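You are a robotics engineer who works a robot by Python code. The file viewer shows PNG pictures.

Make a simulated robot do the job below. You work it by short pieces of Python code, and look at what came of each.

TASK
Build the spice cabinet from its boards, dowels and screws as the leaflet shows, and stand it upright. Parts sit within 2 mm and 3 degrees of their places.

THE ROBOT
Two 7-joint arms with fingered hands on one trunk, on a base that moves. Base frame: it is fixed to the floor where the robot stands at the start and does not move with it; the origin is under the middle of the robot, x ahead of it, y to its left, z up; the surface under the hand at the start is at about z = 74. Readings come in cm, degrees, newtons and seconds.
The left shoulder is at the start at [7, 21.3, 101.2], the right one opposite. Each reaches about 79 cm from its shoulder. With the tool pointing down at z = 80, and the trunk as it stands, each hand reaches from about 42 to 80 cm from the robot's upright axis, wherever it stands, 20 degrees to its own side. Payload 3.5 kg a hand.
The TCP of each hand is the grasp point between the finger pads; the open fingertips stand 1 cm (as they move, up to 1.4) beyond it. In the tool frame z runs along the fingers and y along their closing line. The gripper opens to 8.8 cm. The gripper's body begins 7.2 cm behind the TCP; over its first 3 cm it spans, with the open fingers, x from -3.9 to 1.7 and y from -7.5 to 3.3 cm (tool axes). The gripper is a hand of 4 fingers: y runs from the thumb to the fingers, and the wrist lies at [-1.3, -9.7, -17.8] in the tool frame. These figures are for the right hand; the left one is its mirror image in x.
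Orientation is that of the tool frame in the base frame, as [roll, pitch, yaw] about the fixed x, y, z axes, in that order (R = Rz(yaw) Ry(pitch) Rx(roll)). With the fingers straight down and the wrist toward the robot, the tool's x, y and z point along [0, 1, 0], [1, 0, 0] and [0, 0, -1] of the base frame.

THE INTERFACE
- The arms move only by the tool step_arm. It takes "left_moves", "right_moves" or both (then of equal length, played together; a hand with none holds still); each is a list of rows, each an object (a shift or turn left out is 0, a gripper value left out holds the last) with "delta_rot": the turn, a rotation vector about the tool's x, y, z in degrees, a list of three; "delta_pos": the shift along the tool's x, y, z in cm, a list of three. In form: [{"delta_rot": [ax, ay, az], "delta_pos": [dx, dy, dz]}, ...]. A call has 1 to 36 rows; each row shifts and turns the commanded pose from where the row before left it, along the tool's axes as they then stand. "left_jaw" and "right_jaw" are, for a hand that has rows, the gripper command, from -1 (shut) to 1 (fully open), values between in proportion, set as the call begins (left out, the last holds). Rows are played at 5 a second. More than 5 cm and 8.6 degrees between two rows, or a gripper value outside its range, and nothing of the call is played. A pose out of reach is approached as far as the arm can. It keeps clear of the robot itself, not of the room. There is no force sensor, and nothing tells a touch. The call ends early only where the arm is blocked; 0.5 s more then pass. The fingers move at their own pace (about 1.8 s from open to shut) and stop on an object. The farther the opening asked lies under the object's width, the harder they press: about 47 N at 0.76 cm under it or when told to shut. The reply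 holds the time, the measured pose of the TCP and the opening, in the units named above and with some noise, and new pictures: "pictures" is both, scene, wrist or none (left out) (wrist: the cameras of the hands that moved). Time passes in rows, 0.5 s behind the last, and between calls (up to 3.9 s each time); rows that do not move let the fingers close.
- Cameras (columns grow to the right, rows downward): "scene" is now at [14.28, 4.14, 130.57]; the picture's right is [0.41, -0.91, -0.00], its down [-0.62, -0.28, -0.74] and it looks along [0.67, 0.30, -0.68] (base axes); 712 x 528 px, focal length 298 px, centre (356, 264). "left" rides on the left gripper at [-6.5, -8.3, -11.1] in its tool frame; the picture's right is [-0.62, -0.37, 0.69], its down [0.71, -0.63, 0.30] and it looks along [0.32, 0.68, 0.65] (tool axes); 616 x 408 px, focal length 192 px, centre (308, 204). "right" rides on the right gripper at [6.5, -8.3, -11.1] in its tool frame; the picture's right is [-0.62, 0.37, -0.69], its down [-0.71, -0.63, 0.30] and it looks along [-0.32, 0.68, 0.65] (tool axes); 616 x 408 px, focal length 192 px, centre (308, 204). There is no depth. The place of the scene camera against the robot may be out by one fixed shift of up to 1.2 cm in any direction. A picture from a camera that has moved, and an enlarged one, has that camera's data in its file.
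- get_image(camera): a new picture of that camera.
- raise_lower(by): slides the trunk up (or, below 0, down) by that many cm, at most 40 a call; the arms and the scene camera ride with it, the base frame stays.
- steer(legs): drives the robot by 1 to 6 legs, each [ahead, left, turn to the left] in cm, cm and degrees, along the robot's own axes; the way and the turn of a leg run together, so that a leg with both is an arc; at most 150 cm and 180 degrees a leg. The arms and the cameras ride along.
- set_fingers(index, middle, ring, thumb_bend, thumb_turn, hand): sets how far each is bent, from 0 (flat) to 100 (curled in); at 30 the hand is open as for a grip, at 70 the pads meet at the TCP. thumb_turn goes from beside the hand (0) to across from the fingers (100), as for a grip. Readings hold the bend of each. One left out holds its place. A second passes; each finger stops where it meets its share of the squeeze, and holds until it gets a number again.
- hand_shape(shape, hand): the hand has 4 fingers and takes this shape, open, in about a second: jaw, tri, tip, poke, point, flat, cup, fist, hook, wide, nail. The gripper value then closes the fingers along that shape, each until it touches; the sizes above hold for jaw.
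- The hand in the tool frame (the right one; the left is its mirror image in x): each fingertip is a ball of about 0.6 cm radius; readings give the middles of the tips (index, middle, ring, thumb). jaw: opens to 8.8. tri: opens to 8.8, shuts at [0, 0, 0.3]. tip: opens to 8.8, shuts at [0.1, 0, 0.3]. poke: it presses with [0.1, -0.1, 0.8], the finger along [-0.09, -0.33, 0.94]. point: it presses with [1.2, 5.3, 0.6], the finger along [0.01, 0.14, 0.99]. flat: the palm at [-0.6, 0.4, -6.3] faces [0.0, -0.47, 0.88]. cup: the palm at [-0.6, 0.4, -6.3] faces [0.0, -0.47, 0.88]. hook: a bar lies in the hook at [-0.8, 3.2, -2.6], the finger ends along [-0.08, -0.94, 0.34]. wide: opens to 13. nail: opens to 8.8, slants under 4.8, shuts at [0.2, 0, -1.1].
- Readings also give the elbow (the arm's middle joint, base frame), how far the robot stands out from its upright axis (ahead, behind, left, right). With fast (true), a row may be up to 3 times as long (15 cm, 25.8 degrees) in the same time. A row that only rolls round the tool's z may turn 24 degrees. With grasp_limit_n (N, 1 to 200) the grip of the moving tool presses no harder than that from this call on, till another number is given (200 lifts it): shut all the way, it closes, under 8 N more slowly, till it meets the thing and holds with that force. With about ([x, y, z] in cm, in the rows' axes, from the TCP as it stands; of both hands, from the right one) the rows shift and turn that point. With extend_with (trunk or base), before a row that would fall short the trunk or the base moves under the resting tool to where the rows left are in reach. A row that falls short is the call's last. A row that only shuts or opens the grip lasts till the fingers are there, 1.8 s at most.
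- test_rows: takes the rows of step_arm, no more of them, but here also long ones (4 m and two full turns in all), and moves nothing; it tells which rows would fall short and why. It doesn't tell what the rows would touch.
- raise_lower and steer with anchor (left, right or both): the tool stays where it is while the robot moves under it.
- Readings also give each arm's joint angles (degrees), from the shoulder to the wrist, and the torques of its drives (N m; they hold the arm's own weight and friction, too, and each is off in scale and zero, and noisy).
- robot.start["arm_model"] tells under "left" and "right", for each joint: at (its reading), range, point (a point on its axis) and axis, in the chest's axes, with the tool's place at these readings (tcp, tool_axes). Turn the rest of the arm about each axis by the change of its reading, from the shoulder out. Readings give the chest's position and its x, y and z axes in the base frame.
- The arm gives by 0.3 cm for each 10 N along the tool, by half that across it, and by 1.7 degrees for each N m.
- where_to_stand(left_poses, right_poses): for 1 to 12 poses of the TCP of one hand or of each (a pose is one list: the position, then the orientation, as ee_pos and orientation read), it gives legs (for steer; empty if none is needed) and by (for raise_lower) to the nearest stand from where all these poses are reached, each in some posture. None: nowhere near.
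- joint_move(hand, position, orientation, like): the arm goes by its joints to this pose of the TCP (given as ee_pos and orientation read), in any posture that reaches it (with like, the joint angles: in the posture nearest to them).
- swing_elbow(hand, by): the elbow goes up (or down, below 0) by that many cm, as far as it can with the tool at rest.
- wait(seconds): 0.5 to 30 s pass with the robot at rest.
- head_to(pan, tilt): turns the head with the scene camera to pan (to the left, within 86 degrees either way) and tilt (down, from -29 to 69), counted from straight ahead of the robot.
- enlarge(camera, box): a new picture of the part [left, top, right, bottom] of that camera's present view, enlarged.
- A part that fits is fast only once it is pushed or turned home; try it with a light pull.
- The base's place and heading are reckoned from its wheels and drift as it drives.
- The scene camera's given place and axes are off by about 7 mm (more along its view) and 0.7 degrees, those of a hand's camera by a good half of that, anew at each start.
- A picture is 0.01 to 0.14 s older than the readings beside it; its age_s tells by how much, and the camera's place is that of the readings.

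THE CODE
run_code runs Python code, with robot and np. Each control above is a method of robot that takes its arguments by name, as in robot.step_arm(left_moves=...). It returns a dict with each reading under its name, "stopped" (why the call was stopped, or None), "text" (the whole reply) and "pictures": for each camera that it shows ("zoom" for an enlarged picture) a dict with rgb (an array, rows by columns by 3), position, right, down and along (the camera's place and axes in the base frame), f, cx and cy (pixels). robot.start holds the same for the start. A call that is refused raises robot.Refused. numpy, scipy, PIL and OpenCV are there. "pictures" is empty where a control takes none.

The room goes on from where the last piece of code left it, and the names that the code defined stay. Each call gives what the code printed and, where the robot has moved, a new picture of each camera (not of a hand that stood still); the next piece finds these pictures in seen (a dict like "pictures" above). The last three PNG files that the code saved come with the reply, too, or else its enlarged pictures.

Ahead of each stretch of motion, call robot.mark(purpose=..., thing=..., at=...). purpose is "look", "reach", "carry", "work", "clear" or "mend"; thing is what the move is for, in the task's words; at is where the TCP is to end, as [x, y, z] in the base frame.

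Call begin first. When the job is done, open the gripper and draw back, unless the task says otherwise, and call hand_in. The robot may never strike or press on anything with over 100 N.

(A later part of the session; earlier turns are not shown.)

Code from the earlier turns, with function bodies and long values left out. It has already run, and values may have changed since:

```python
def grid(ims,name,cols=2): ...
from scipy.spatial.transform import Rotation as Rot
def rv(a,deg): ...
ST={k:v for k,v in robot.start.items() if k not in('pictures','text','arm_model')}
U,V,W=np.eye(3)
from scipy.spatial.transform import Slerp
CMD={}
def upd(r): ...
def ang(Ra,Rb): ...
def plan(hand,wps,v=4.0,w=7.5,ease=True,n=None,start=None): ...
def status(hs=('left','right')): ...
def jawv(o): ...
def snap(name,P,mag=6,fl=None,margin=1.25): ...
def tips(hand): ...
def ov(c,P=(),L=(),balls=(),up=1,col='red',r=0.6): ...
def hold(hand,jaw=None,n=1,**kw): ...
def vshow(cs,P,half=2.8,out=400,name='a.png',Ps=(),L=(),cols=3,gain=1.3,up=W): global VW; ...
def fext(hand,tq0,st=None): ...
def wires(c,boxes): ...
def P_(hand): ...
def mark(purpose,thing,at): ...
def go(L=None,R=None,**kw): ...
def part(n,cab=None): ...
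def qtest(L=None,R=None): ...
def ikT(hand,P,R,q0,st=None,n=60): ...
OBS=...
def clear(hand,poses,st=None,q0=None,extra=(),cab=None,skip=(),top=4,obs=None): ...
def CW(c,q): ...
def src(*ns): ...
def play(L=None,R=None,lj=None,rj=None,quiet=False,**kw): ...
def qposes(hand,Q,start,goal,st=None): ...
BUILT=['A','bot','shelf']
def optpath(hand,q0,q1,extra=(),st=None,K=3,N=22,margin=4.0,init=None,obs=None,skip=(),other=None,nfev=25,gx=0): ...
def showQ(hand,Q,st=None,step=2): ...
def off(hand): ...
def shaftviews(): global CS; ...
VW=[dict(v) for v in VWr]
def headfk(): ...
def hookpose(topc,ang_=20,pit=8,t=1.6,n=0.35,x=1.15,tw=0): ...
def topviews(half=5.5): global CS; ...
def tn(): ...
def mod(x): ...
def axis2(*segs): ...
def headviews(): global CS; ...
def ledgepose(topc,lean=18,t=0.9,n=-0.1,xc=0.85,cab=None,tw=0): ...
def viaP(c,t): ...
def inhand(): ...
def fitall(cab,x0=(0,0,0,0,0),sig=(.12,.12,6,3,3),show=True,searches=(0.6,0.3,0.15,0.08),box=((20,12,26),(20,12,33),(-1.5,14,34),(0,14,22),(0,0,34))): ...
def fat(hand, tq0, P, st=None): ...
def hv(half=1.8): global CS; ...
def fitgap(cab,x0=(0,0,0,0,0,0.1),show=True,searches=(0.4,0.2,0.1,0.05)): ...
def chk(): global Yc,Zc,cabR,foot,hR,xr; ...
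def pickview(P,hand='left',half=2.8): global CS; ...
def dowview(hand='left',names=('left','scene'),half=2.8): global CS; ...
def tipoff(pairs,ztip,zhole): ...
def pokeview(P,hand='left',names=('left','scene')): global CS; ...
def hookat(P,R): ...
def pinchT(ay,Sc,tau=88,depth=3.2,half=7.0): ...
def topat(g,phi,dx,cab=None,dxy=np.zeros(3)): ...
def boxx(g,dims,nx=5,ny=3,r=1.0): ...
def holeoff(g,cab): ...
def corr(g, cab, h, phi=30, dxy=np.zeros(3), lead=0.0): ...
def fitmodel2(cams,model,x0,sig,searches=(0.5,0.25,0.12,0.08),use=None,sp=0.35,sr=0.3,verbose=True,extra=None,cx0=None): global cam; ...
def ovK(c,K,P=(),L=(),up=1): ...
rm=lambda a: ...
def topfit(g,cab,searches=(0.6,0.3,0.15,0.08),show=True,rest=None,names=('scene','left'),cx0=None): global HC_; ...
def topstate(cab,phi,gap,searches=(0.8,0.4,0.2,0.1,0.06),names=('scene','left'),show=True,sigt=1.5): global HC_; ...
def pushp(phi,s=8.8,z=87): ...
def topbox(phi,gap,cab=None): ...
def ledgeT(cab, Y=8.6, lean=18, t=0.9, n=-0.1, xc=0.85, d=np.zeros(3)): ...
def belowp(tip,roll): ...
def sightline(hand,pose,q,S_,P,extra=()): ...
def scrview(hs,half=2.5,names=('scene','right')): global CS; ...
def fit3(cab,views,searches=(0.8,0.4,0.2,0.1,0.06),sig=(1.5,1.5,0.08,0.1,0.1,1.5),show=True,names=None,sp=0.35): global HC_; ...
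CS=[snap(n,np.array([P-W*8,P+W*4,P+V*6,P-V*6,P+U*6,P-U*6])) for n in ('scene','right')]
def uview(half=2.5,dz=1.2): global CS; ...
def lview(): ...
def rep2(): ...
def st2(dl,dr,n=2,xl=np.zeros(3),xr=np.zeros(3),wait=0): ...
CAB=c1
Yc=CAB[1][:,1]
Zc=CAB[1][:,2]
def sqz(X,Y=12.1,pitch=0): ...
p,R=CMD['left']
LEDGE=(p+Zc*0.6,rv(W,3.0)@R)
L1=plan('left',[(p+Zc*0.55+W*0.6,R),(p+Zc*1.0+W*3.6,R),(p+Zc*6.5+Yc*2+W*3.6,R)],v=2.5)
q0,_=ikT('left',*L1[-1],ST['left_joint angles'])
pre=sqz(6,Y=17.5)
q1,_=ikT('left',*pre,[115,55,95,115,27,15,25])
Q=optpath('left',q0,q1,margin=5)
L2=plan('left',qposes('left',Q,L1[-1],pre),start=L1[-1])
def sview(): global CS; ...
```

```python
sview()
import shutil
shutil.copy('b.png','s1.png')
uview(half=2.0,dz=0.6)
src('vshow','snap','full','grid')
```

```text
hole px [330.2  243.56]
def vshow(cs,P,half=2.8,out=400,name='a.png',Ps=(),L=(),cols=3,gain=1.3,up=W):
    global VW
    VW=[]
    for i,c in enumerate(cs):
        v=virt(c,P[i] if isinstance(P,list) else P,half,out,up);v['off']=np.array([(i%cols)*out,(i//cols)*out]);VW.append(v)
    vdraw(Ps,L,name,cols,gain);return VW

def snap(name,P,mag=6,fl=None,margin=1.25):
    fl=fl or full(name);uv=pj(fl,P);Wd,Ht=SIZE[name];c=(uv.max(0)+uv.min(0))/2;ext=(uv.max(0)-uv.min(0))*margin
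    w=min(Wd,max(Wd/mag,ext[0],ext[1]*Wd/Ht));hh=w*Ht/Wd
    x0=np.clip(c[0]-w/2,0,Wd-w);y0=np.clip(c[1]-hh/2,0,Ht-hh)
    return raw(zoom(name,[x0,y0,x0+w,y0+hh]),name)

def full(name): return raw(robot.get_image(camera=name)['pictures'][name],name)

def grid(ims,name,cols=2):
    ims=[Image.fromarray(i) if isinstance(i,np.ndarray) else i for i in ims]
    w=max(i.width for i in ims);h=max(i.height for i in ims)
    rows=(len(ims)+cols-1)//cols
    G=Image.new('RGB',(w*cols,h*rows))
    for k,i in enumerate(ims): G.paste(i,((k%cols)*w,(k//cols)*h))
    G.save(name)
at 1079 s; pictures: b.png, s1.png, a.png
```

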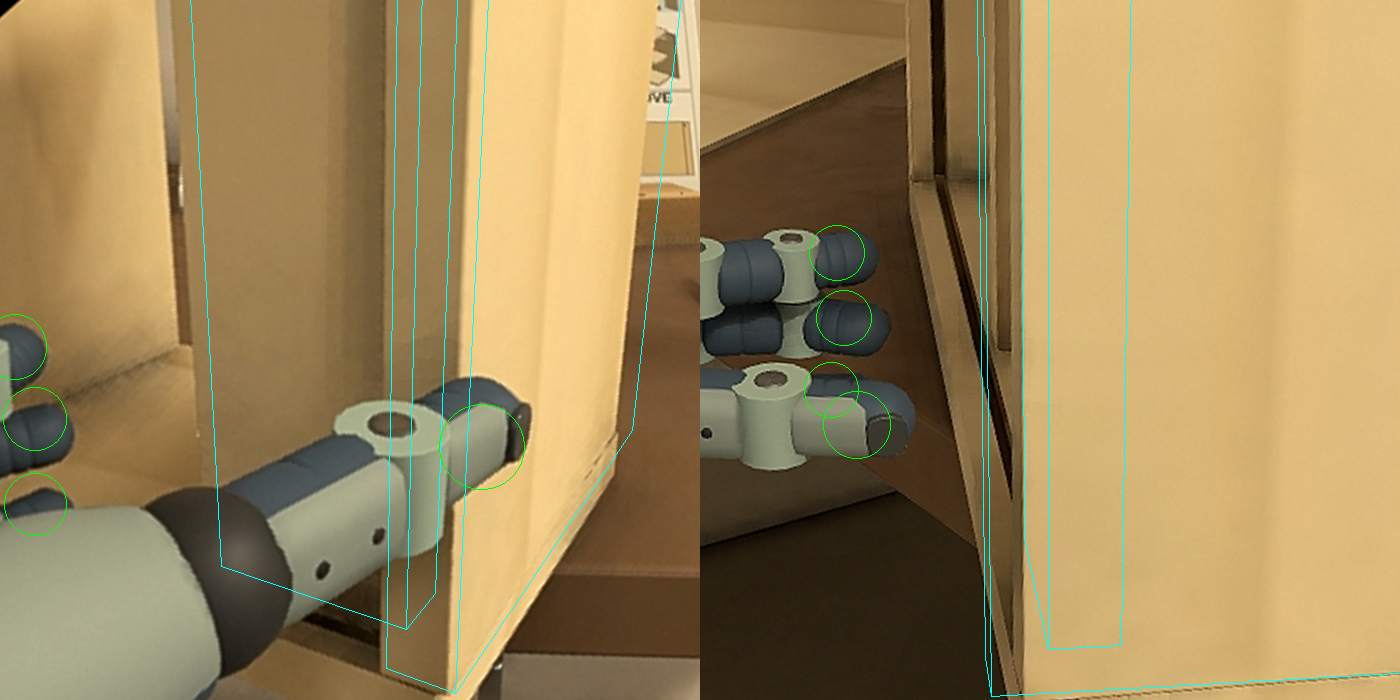

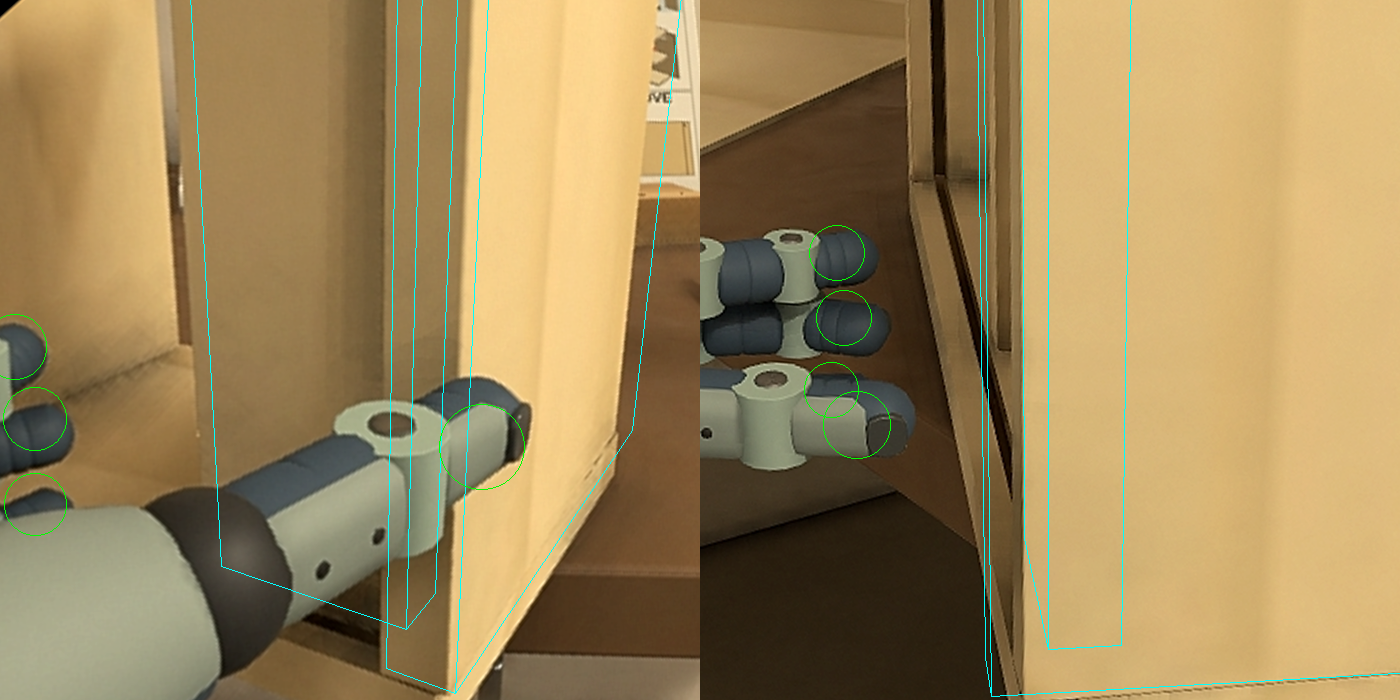

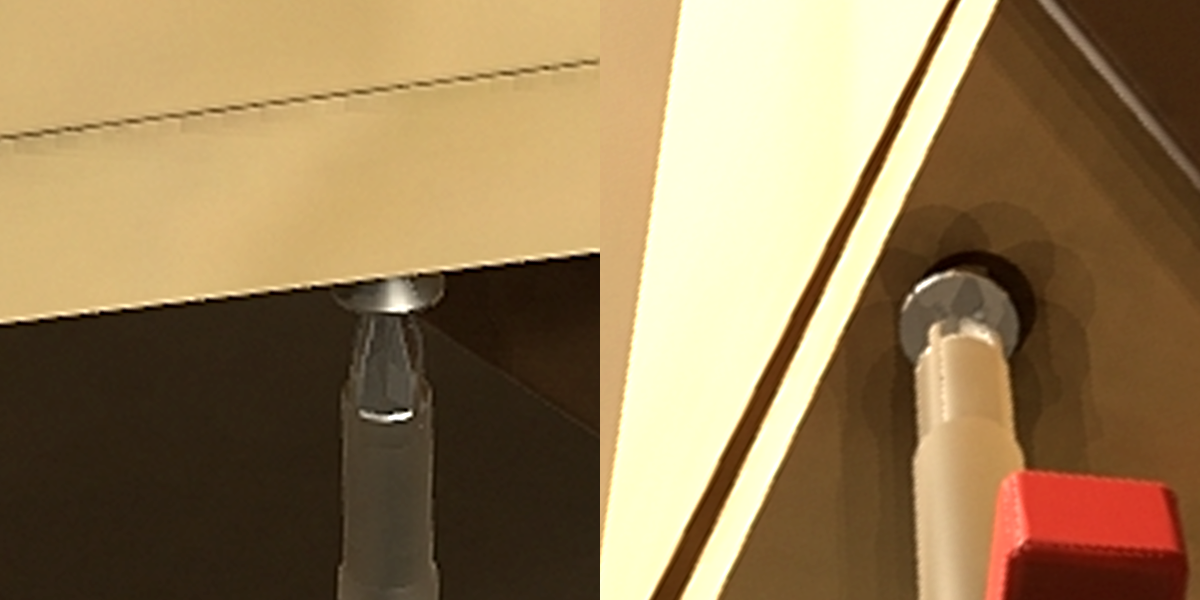

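```python
T=sqz(6,Y=12.5);o=off('left');print(o, CMD['left'][0], T[0])
mark('mend','top board and rail',T[0])
tq0=np.array(ST['left_joint torques'])
Tc=(T[0]-(P_('left')[0]-CMD['left'][0])*0.8,T[1])
go(L=plan('left',[Tc],v=1.2),quiet=True);status(('left',));print(fext('left',tq0).round(1))
sview()
print([ (CAB[1].T@(t-CAB[0])).round(2) for t in tips('left')])
```

```text
[ 0.59 -0.26 -0.14] [43.62 14.6  81.67] [48.08 12.33 81.67]
left at [48.5  12.32 81.58] dev [ 0.9  -0.22 -0.2 ] rot [0.1 0.2 0.6] open 8.21 q [99, 52, 119, 112, 40, 20, 19]
[-0.6  0.3 -1. ]
[array([ 6.4 , 11.79, 25.74]), array([ 4.99, 11.8 , 25.62]), array([ 3.54, 12.24, 25.58]), array([ 5.9 , 11.94, 35.63])]
at 1081 s; pictures: scene, left, a.png, b.png
```

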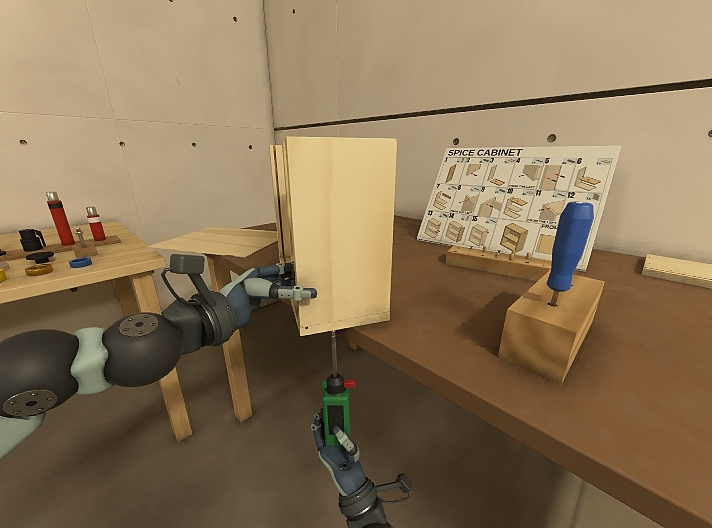

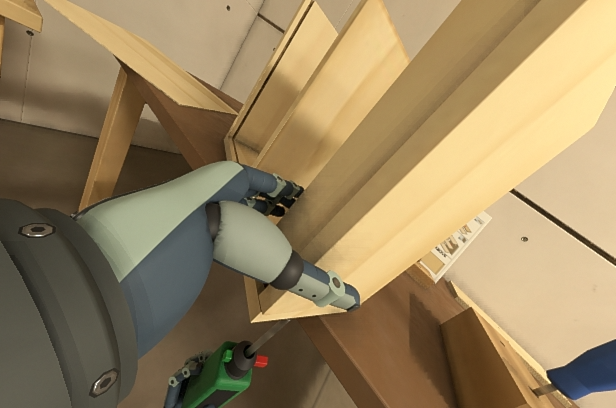

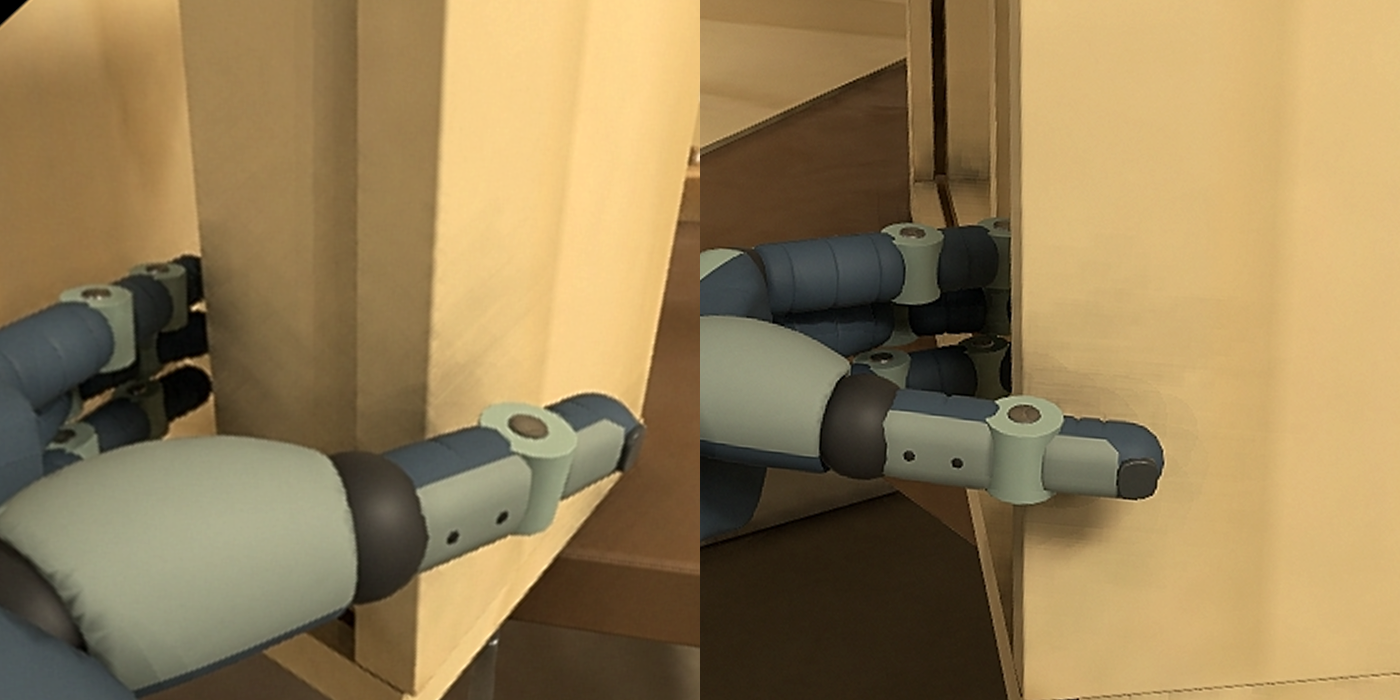

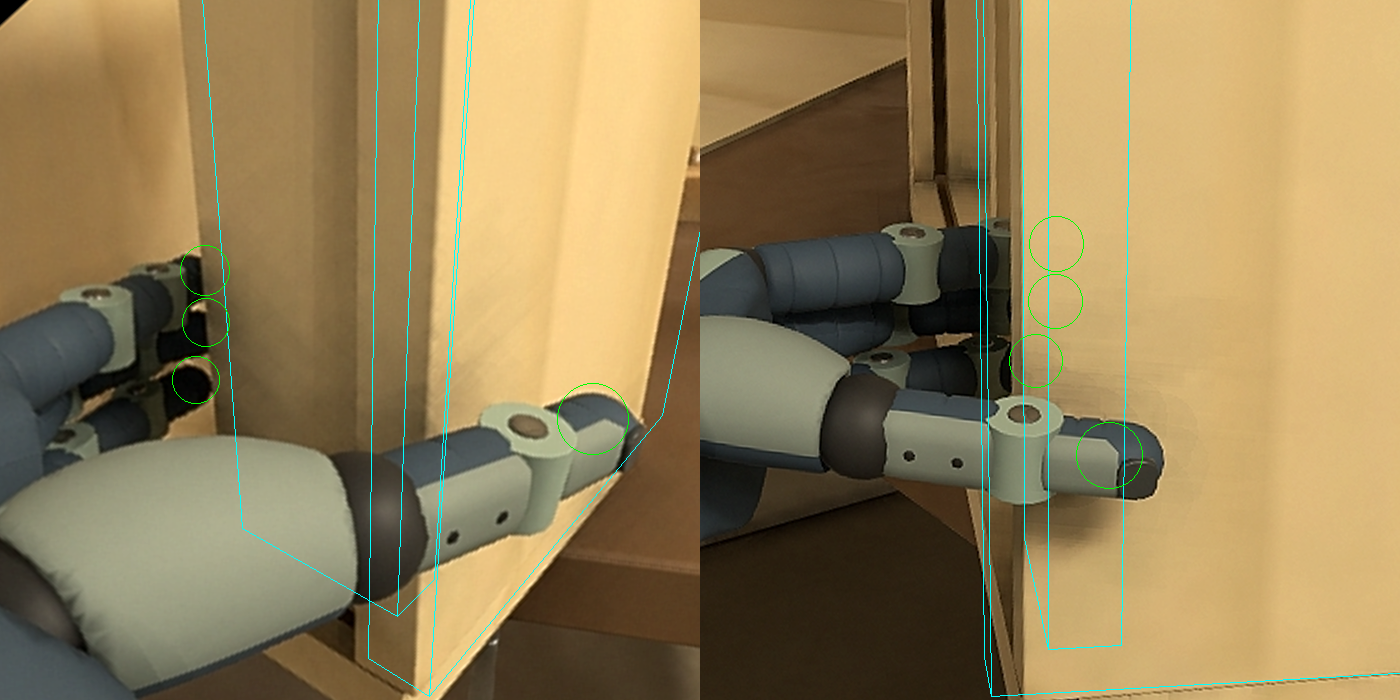

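```python
tq0=np.array(ST['left_joint torques'])
p,R=CMD['left']
L=plan('left',[p+Yc*0.35],n=2,ease=False)
r=play(L=L+L[-1:]*3,lj=jawv(5.5),grasp_limit_n=9,quiet=True);status(('left',));print(fext('left',tq0).round(1))
print([ (CAB[1].T@(t-CAB[0])).round(2) for t in tips('left')])
sview();shutil.copy('a.png','s1.png');uview(half=2.0,dz=0.6);rep2()
```

```text
left at [47.94 12.59 81.52] dev [ 0.65 -0.1  -0.26] rot [-0.1  0.5  1.1] open 6.18 q [99, 53, 119, 112, 40, 20, 20]
[0.4 4.3 0.1]
[array([ 6.33, 12.4 , 26.4 ]), array([ 4.86, 12.56, 26.41]), array([ 3.53, 12.83, 26.75]), array([ 5.88, 12.36, 33.74])]
hole px [330.25 243.61]
zR 55.96 (+2.21, cmd 56.25) zL 81.52 FR [1.1 2.7 0. ] MzR -0.21 FL [-6.4  6.2 -5.8] t 1082.3
at 1082 s; pictures: scene, left, b.png, s1.png, a.png
```

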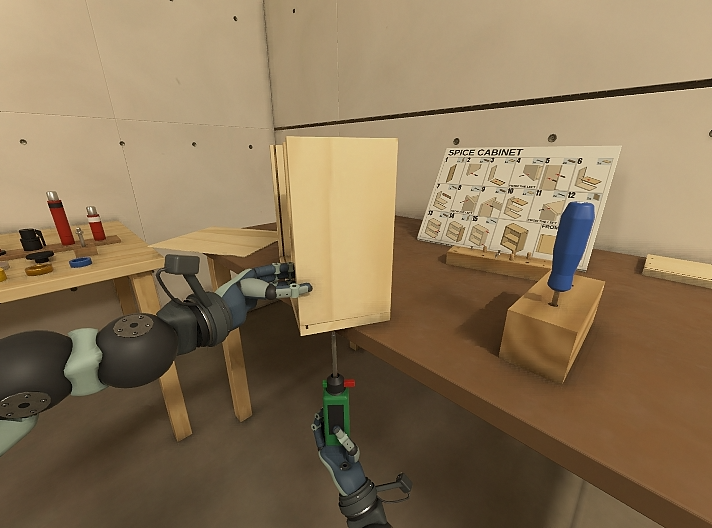

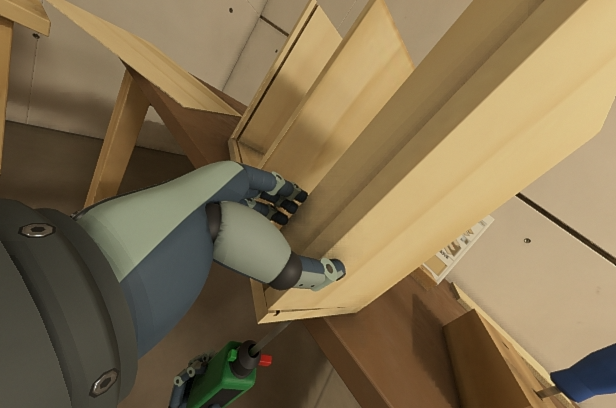

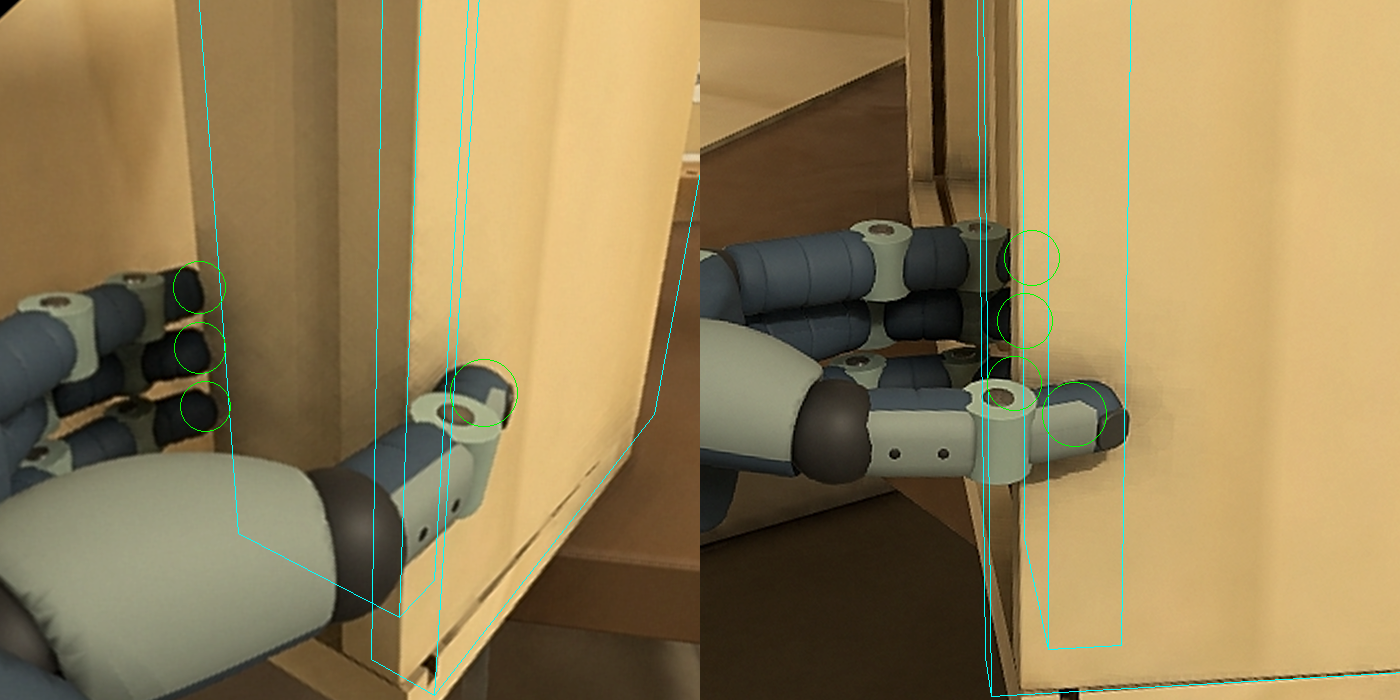

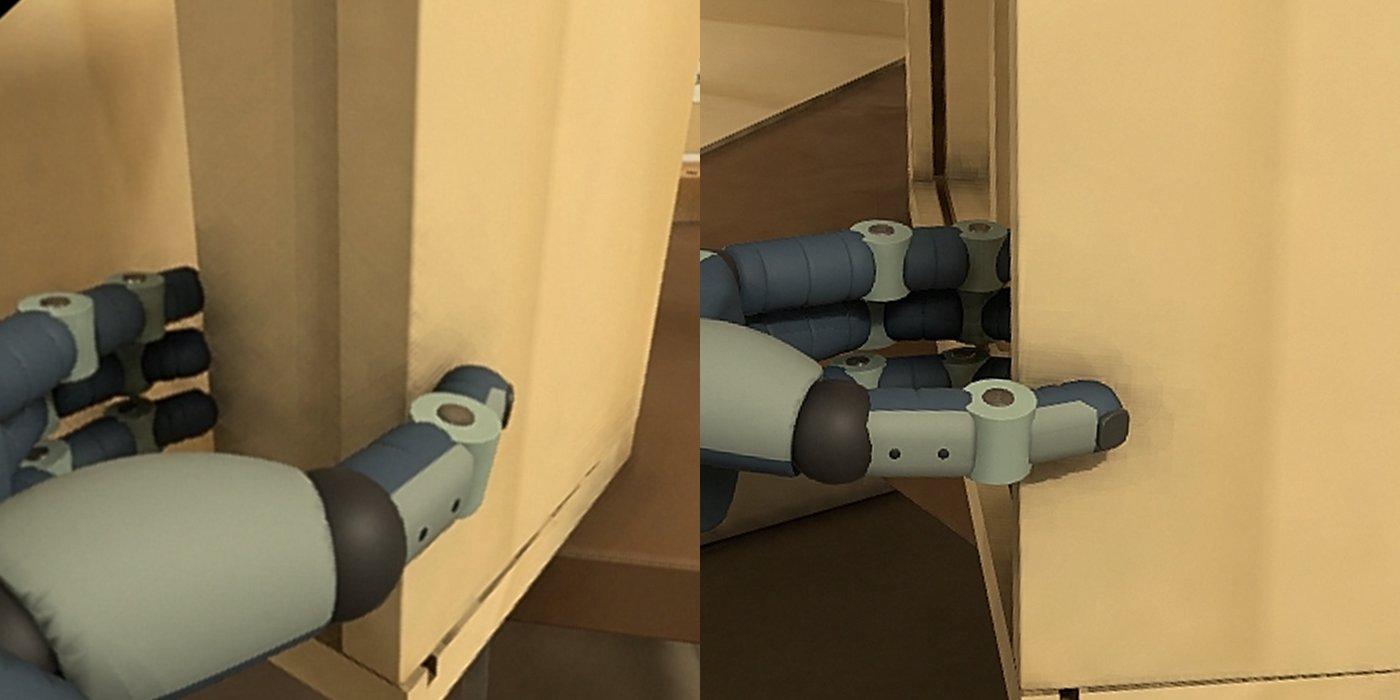

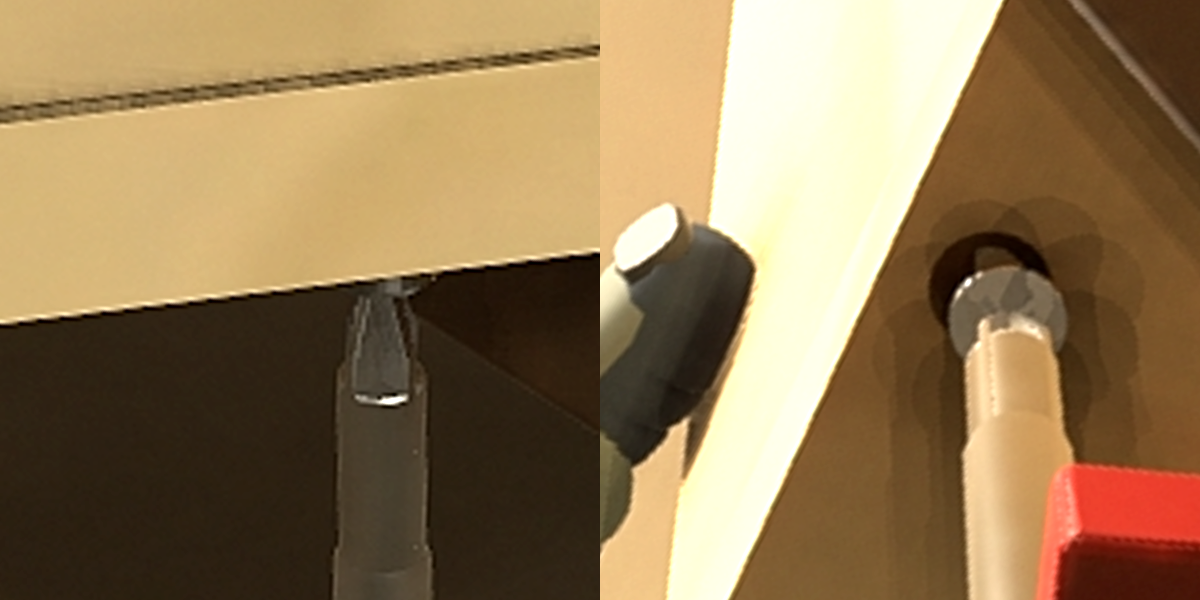

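```python
r=hold('left',jawv(8.8),n=2,grasp_limit_n=200,quiet=True);status()
sview();shutil.copy('a.png','s1.png');uview(half=2.0,dz=0.6);rep2()
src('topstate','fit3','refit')
```

```text
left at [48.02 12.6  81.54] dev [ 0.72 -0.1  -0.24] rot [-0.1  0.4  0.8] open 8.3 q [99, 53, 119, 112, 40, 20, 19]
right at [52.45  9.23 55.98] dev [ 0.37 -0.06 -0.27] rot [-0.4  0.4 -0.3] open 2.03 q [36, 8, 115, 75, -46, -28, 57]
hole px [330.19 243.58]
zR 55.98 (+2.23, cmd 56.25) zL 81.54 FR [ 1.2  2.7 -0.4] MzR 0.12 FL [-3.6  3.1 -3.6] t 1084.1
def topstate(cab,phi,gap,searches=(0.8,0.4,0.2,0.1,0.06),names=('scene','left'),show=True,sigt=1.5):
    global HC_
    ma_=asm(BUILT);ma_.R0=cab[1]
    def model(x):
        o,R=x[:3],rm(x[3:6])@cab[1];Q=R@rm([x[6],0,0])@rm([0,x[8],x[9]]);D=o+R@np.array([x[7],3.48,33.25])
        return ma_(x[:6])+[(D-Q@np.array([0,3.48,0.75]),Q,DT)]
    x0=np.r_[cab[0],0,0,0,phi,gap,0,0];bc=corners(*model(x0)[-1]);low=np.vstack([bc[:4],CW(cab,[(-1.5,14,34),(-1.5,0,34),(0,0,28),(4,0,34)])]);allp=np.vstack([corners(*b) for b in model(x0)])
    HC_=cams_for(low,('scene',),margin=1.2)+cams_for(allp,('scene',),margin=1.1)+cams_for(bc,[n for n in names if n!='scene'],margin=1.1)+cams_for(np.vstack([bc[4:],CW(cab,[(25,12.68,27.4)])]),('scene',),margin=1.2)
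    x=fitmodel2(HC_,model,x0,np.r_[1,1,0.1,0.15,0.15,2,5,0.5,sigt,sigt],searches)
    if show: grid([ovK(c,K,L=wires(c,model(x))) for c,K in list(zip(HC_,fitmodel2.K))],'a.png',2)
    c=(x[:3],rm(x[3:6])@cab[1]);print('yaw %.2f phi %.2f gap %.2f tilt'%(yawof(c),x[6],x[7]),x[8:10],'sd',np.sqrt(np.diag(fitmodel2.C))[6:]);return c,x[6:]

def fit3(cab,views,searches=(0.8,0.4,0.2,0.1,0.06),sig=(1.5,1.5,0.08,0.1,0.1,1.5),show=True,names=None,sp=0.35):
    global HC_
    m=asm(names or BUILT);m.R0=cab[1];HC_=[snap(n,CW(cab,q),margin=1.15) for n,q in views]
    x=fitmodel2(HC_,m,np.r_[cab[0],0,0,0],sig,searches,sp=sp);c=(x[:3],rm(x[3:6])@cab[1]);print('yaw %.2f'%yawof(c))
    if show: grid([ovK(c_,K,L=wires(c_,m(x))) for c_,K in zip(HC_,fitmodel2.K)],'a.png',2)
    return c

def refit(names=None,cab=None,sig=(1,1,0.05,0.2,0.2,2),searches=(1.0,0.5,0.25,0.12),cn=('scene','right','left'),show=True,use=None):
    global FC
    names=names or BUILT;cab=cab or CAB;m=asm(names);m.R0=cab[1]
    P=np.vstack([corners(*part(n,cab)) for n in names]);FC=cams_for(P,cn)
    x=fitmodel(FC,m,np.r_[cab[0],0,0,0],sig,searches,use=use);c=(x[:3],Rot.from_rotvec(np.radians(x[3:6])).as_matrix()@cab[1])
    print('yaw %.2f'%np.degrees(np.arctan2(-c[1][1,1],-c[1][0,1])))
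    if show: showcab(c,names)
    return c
at 1084 s; pictures: scene, left, b.png, s1.png, a.png
```

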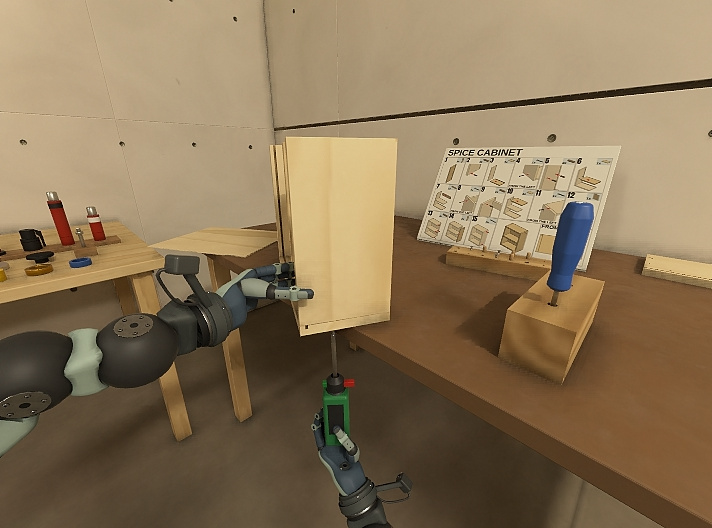

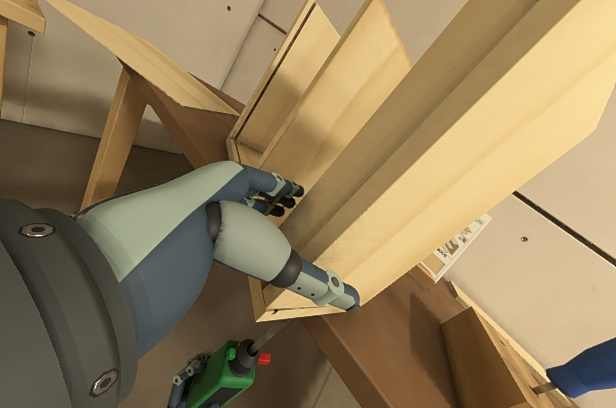

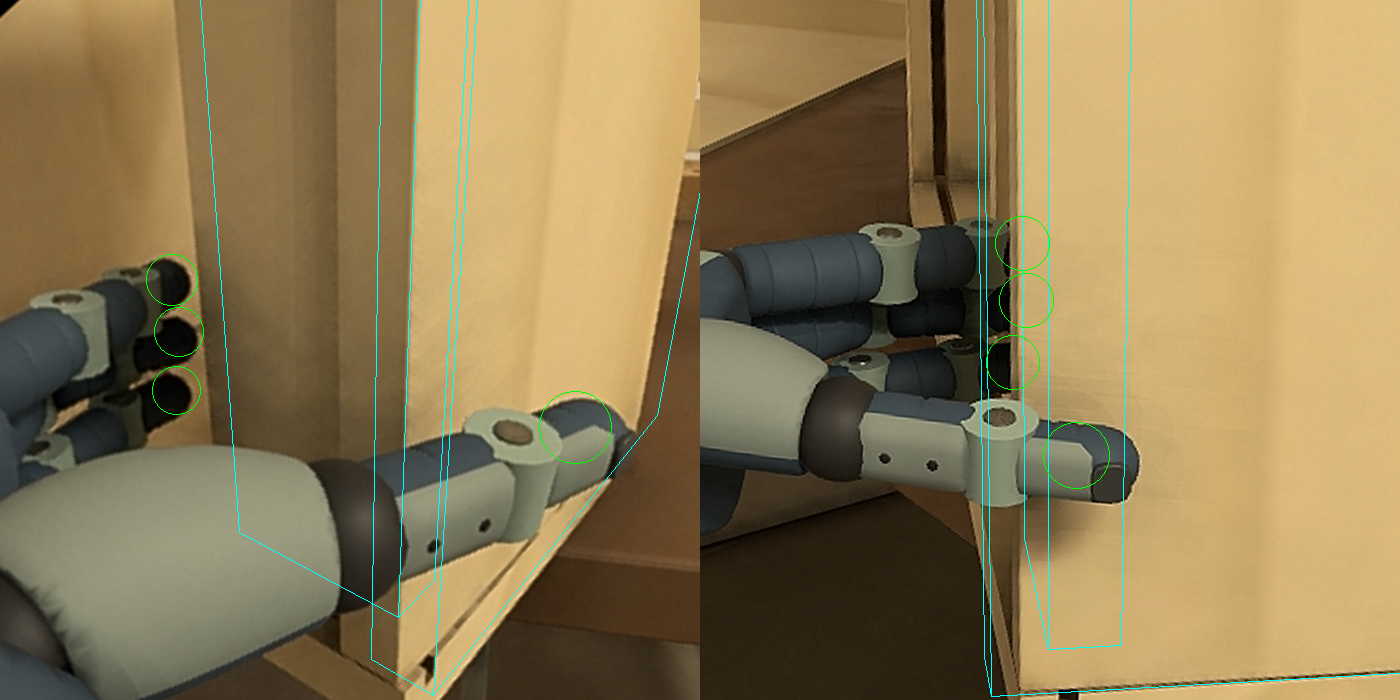

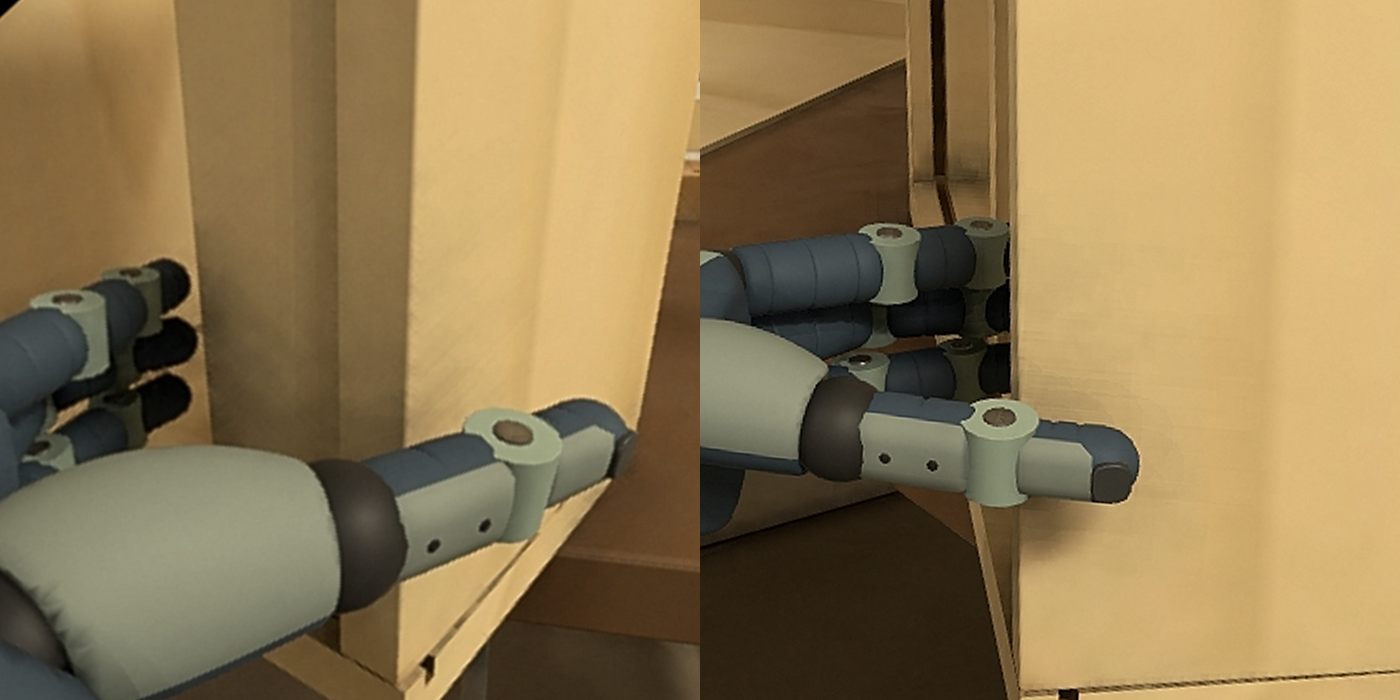

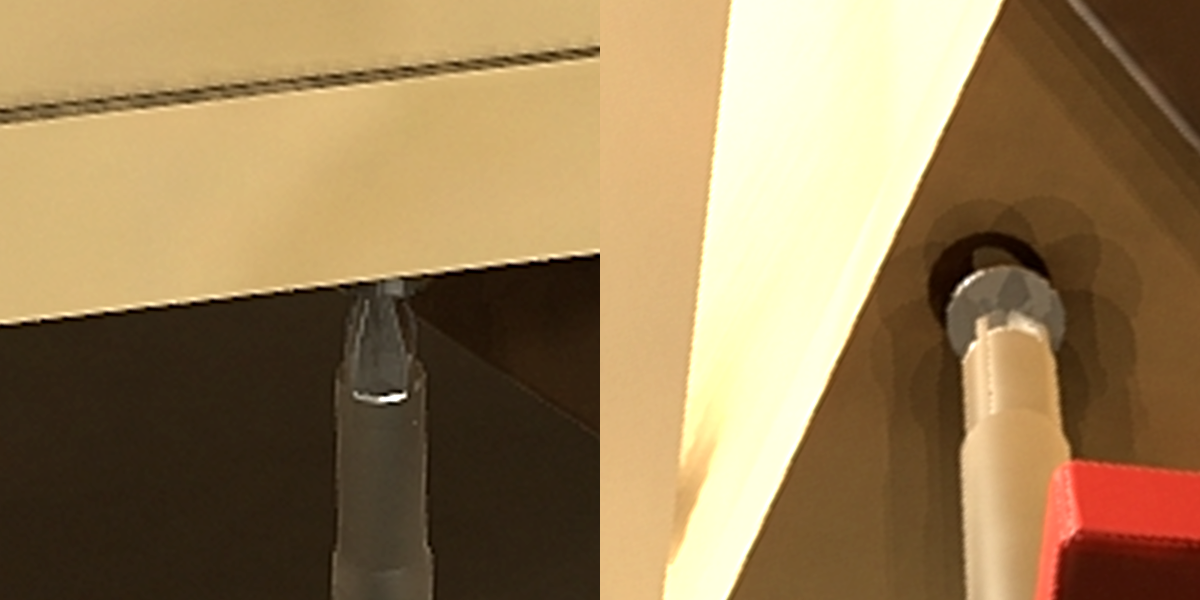

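```python
print(list(globals().keys())[-45:])
print(LEDGE[0],LEDGE[1].round(2));T=ledgeT(CAB,Y=8.6,lean=22);print(T[0],T[1].round(2),ang(T[1],LEDGE[1]))
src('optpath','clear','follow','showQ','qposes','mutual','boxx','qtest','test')
print(OBS.keys())
```

```text
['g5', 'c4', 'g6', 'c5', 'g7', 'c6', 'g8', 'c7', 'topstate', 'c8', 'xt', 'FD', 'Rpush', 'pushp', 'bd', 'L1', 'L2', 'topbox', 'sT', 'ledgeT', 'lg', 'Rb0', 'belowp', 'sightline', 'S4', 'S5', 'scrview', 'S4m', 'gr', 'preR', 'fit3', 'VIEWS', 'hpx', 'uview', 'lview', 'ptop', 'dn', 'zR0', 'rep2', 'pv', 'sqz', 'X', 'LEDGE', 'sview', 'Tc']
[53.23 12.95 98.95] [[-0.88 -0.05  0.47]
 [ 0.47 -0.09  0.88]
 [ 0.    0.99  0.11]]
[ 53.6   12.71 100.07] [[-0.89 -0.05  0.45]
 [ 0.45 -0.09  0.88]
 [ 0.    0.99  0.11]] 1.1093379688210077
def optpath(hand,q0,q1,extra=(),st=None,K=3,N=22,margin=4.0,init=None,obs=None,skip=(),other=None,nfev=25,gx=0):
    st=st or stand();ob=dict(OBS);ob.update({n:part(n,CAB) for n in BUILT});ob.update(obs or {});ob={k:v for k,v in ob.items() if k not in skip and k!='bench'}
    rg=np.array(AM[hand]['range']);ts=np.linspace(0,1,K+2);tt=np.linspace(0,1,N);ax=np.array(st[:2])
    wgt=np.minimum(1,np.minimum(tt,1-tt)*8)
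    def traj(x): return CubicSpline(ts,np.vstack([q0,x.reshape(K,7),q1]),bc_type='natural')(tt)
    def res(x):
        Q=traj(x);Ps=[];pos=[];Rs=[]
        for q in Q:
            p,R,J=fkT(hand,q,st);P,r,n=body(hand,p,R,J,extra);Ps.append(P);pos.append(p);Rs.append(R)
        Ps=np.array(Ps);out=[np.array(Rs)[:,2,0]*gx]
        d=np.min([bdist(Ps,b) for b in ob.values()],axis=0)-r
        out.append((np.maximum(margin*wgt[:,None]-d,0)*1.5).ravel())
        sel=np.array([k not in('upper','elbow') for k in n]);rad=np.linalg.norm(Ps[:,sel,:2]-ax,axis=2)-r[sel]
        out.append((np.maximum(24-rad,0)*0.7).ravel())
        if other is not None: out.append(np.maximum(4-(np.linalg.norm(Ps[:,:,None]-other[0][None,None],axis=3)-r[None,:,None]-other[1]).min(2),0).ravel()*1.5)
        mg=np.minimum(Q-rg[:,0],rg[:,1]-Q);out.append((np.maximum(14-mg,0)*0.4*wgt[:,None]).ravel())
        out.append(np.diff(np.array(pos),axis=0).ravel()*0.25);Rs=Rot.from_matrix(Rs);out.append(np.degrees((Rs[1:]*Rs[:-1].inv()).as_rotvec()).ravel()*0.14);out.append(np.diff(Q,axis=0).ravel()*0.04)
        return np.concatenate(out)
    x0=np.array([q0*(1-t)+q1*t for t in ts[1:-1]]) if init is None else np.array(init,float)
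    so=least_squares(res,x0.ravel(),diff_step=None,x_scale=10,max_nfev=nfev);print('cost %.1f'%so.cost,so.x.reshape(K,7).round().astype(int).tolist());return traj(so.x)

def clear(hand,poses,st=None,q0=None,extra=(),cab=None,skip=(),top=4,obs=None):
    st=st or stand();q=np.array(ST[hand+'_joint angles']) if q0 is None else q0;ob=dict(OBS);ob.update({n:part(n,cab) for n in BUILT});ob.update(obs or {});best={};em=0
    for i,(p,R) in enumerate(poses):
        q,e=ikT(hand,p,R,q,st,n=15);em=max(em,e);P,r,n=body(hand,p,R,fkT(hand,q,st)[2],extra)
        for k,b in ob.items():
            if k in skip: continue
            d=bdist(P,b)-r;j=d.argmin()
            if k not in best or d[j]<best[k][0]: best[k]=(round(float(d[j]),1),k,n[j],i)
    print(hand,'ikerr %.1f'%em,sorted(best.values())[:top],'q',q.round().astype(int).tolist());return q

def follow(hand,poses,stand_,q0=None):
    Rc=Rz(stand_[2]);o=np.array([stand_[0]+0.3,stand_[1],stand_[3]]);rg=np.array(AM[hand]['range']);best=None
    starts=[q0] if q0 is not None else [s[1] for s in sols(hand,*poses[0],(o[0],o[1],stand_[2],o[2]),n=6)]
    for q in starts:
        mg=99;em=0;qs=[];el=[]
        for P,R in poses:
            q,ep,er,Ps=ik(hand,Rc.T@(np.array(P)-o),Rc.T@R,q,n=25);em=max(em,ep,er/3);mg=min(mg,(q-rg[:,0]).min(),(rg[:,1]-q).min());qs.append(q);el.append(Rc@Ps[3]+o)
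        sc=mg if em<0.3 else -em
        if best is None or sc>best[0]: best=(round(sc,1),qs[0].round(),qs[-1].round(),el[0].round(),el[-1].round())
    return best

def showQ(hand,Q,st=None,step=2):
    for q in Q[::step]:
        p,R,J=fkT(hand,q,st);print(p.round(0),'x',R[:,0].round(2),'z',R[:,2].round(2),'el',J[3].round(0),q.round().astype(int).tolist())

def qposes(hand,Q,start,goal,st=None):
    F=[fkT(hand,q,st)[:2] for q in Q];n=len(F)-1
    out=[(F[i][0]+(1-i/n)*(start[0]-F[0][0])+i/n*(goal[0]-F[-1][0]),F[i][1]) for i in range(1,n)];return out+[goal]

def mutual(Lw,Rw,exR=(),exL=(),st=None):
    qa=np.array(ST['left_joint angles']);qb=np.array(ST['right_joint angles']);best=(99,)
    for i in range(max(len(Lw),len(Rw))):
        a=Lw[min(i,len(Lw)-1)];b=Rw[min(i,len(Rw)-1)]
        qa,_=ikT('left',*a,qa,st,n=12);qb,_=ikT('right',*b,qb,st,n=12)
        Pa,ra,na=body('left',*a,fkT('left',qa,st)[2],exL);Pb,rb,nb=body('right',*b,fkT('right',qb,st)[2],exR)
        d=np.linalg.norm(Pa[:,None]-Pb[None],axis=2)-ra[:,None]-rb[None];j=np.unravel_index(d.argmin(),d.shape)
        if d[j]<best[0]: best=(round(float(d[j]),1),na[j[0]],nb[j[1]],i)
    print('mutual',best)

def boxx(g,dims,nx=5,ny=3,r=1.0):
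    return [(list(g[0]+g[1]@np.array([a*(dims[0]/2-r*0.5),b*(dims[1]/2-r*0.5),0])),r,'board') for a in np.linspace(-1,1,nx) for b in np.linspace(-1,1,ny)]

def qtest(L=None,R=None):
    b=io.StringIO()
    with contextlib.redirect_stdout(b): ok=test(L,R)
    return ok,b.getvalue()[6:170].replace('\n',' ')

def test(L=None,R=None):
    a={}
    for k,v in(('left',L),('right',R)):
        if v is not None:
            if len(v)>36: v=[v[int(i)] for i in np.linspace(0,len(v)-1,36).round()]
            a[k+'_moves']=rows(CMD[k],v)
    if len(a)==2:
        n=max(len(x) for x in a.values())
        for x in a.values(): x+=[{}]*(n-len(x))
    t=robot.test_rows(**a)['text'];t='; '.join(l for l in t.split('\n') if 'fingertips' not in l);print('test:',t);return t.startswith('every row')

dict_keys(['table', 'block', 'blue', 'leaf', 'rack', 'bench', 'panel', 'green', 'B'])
at 1084 s; pictures: none, as the robot has not moved
```

```python
W1=(CMD['left'][0]+Yc*5.5,CMD['left'][1])
Rm=Slerp([0,1],Rot.from_matrix([W1[1],LEDGE[1]]))(0.55).as_matrix()
W2=(CW(CAB,(17,17,37.5)),Rm)
W3=(LEDGE[0]+W*3.5+Zc*3.0,LEDGE[1]);W4=(LEDGE[0]+W*2.5,LEDGE[1])
print([ (CAB[1].T@(w[0]-CAB[0])).round(1) for w in (W1,W2,W3,W4,LEDGE)])
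La=plan('left',[W1],v=2.5);Lb=plan('left',[W2,W3,W4],v=3,start=W1)
q=clear('left',La);clear('left',Lb[:-4],q0=q)
print(len(La),len(Lb),qtest(L=La+Lb))
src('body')
```

```text
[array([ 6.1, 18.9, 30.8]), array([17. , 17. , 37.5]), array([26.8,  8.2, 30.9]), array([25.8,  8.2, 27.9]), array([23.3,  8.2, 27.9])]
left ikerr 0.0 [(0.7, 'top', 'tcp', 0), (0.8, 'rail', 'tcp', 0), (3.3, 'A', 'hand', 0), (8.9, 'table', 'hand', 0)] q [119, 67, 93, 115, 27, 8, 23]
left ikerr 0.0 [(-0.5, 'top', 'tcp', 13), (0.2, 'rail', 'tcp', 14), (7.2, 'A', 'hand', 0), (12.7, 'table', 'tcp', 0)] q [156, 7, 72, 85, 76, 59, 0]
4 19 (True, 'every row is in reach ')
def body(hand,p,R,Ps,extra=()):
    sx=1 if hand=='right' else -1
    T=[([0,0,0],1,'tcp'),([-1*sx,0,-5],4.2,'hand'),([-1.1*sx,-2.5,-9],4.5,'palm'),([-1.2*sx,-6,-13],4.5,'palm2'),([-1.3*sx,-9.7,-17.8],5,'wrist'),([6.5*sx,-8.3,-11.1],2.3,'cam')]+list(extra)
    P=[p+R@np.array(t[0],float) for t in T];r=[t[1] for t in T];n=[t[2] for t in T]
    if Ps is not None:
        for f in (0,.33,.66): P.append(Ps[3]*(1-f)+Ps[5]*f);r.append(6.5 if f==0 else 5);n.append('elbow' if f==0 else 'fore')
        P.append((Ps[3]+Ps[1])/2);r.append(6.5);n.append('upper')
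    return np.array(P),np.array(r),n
at 1084 s; pictures: scene
```

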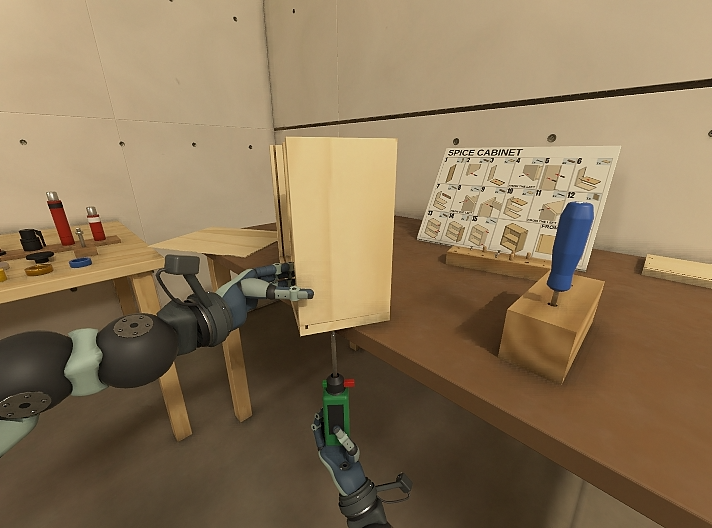

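```python
mark('mend','top board',LEDGE[0])
play(L=La,quiet=True)
upd(robot.hand_shape(shape='hook',hand='left'));upd(robot.set_fingers(index=78,middle=78,ring=78,thumb_turn=0,hand='left'))
p,R=P_('left');TT=[R.T@(t-p) for t in tips('left')];print(np.round(TT,2))
for i,(pp,RR) in enumerate(Lb+[LEDGE]):
    print(i,[ (CAB[1].T@(pp+RR@t-CAB[0])).round(1).tolist() for t in TT])
```

```text
[[-0.52 -0.55 -0.71]
 [ 0.95 -0.6  -0.95]
 [ 2.1  -0.69 -1.26]
 [-4.3   4.35 -3.97]]
0 [[7.3, 19.4, 32.2], [5.8, 19.7, 32.2], [4.7, 20.1, 32.2], [11.4, 22.7, 27.6]]
1 [[8.4, 19.1, 33.5], [7.0, 19.5, 33.4], [5.8, 19.9, 33.4], [13.1, 22.4, 29.5]]
2 [[9.5, 18.8, 34.7], [8.1, 19.3, 34.5], [7.1, 19.8, 34.4], [14.7, 22.0, 31.3]]
3 [[10.7, 18.4, 35.7], [9.3, 19.0, 35.5], [8.3, 19.6, 35.4], [16.3, 21.5, 33.0]]
4 [[11.8, 18.0, 36.6], [10.5, 18.7, 36.3], [9.6, 19.4, 36.2], [17.9, 20.9, 34.6]]
5 [[13.0, 17.7, 37.3], [11.8, 18.5, 37.0], [10.8, 19.2, 36.9], [19.3, 20.3, 36.0]]
6 [[14.1, 17.4, 37.9], [13.0, 18.3, 37.6], [12.1, 19.1, 37.4], [20.7, 19.6, 37.3]]
7 [[15.3, 17.1, 38.3], [14.3, 18.1, 37.9], [13.5, 19.0, 37.8], [22.0, 18.9, 38.4]]
8 [[16.4, 16.9, 38.5], [15.5, 18.1, 38.2], [14.8, 19.0, 38.0], [23.3, 18.2, 39.2]]
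9 [[17.6, 16.8, 38.5], [16.8, 18.0, 38.2], [16.2, 19.0, 38.0], [24.4, 17.5, 39.8]]
10 [[19.1, 16.1, 38.1], [18.4, 17.4, 37.8], [17.8, 18.5, 37.8], [25.8, 16.3, 40.0]]
11 [[20.7, 15.0, 37.4], [20.1, 16.3, 37.2], [19.6, 17.4, 37.2], [27.2, 14.5, 39.8]]
12 [[22.3, 13.6, 36.5], [21.8, 15.0, 36.3], [21.4, 16.1, 36.3], [28.6, 12.4, 39.3]]
13 [[23.8, 11.9, 35.4], [23.5, 13.4, 35.3], [23.1, 14.5, 35.3], [29.8, 10.2, 38.6]]
14 [[25.1, 10.3, 34.1], [24.8, 11.8, 34.1], [24.5, 13.0, 34.3], [30.6, 7.9, 37.6]]
15 [[25.9, 8.9, 32.9], [25.7, 10.4, 32.9], [25.5, 11.5, 33.1], [31.0, 5.8, 36.6]]
16 [[26.2, 7.7, 31.6], [26.1, 9.2, 31.8], [26.0, 10.4, 32.1], [30.7, 4.0, 35.4]]
17 [[25.6, 7.6, 29.7], [25.5, 9.1, 29.9], [25.4, 10.2, 30.2], [30.1, 3.9, 33.6]]
18 [[25.2, 7.7, 28.6], [25.1, 9.2, 28.8], [25.0, 10.3, 29.0], [29.7, 4.0, 32.4]]
19 [[22.7, 7.7, 28.6], [22.6, 9.2, 28.8], [22.5, 10.3, 29.0], [27.2, 4.0, 32.4]]
at 1088 s; pictures: scene, left
```

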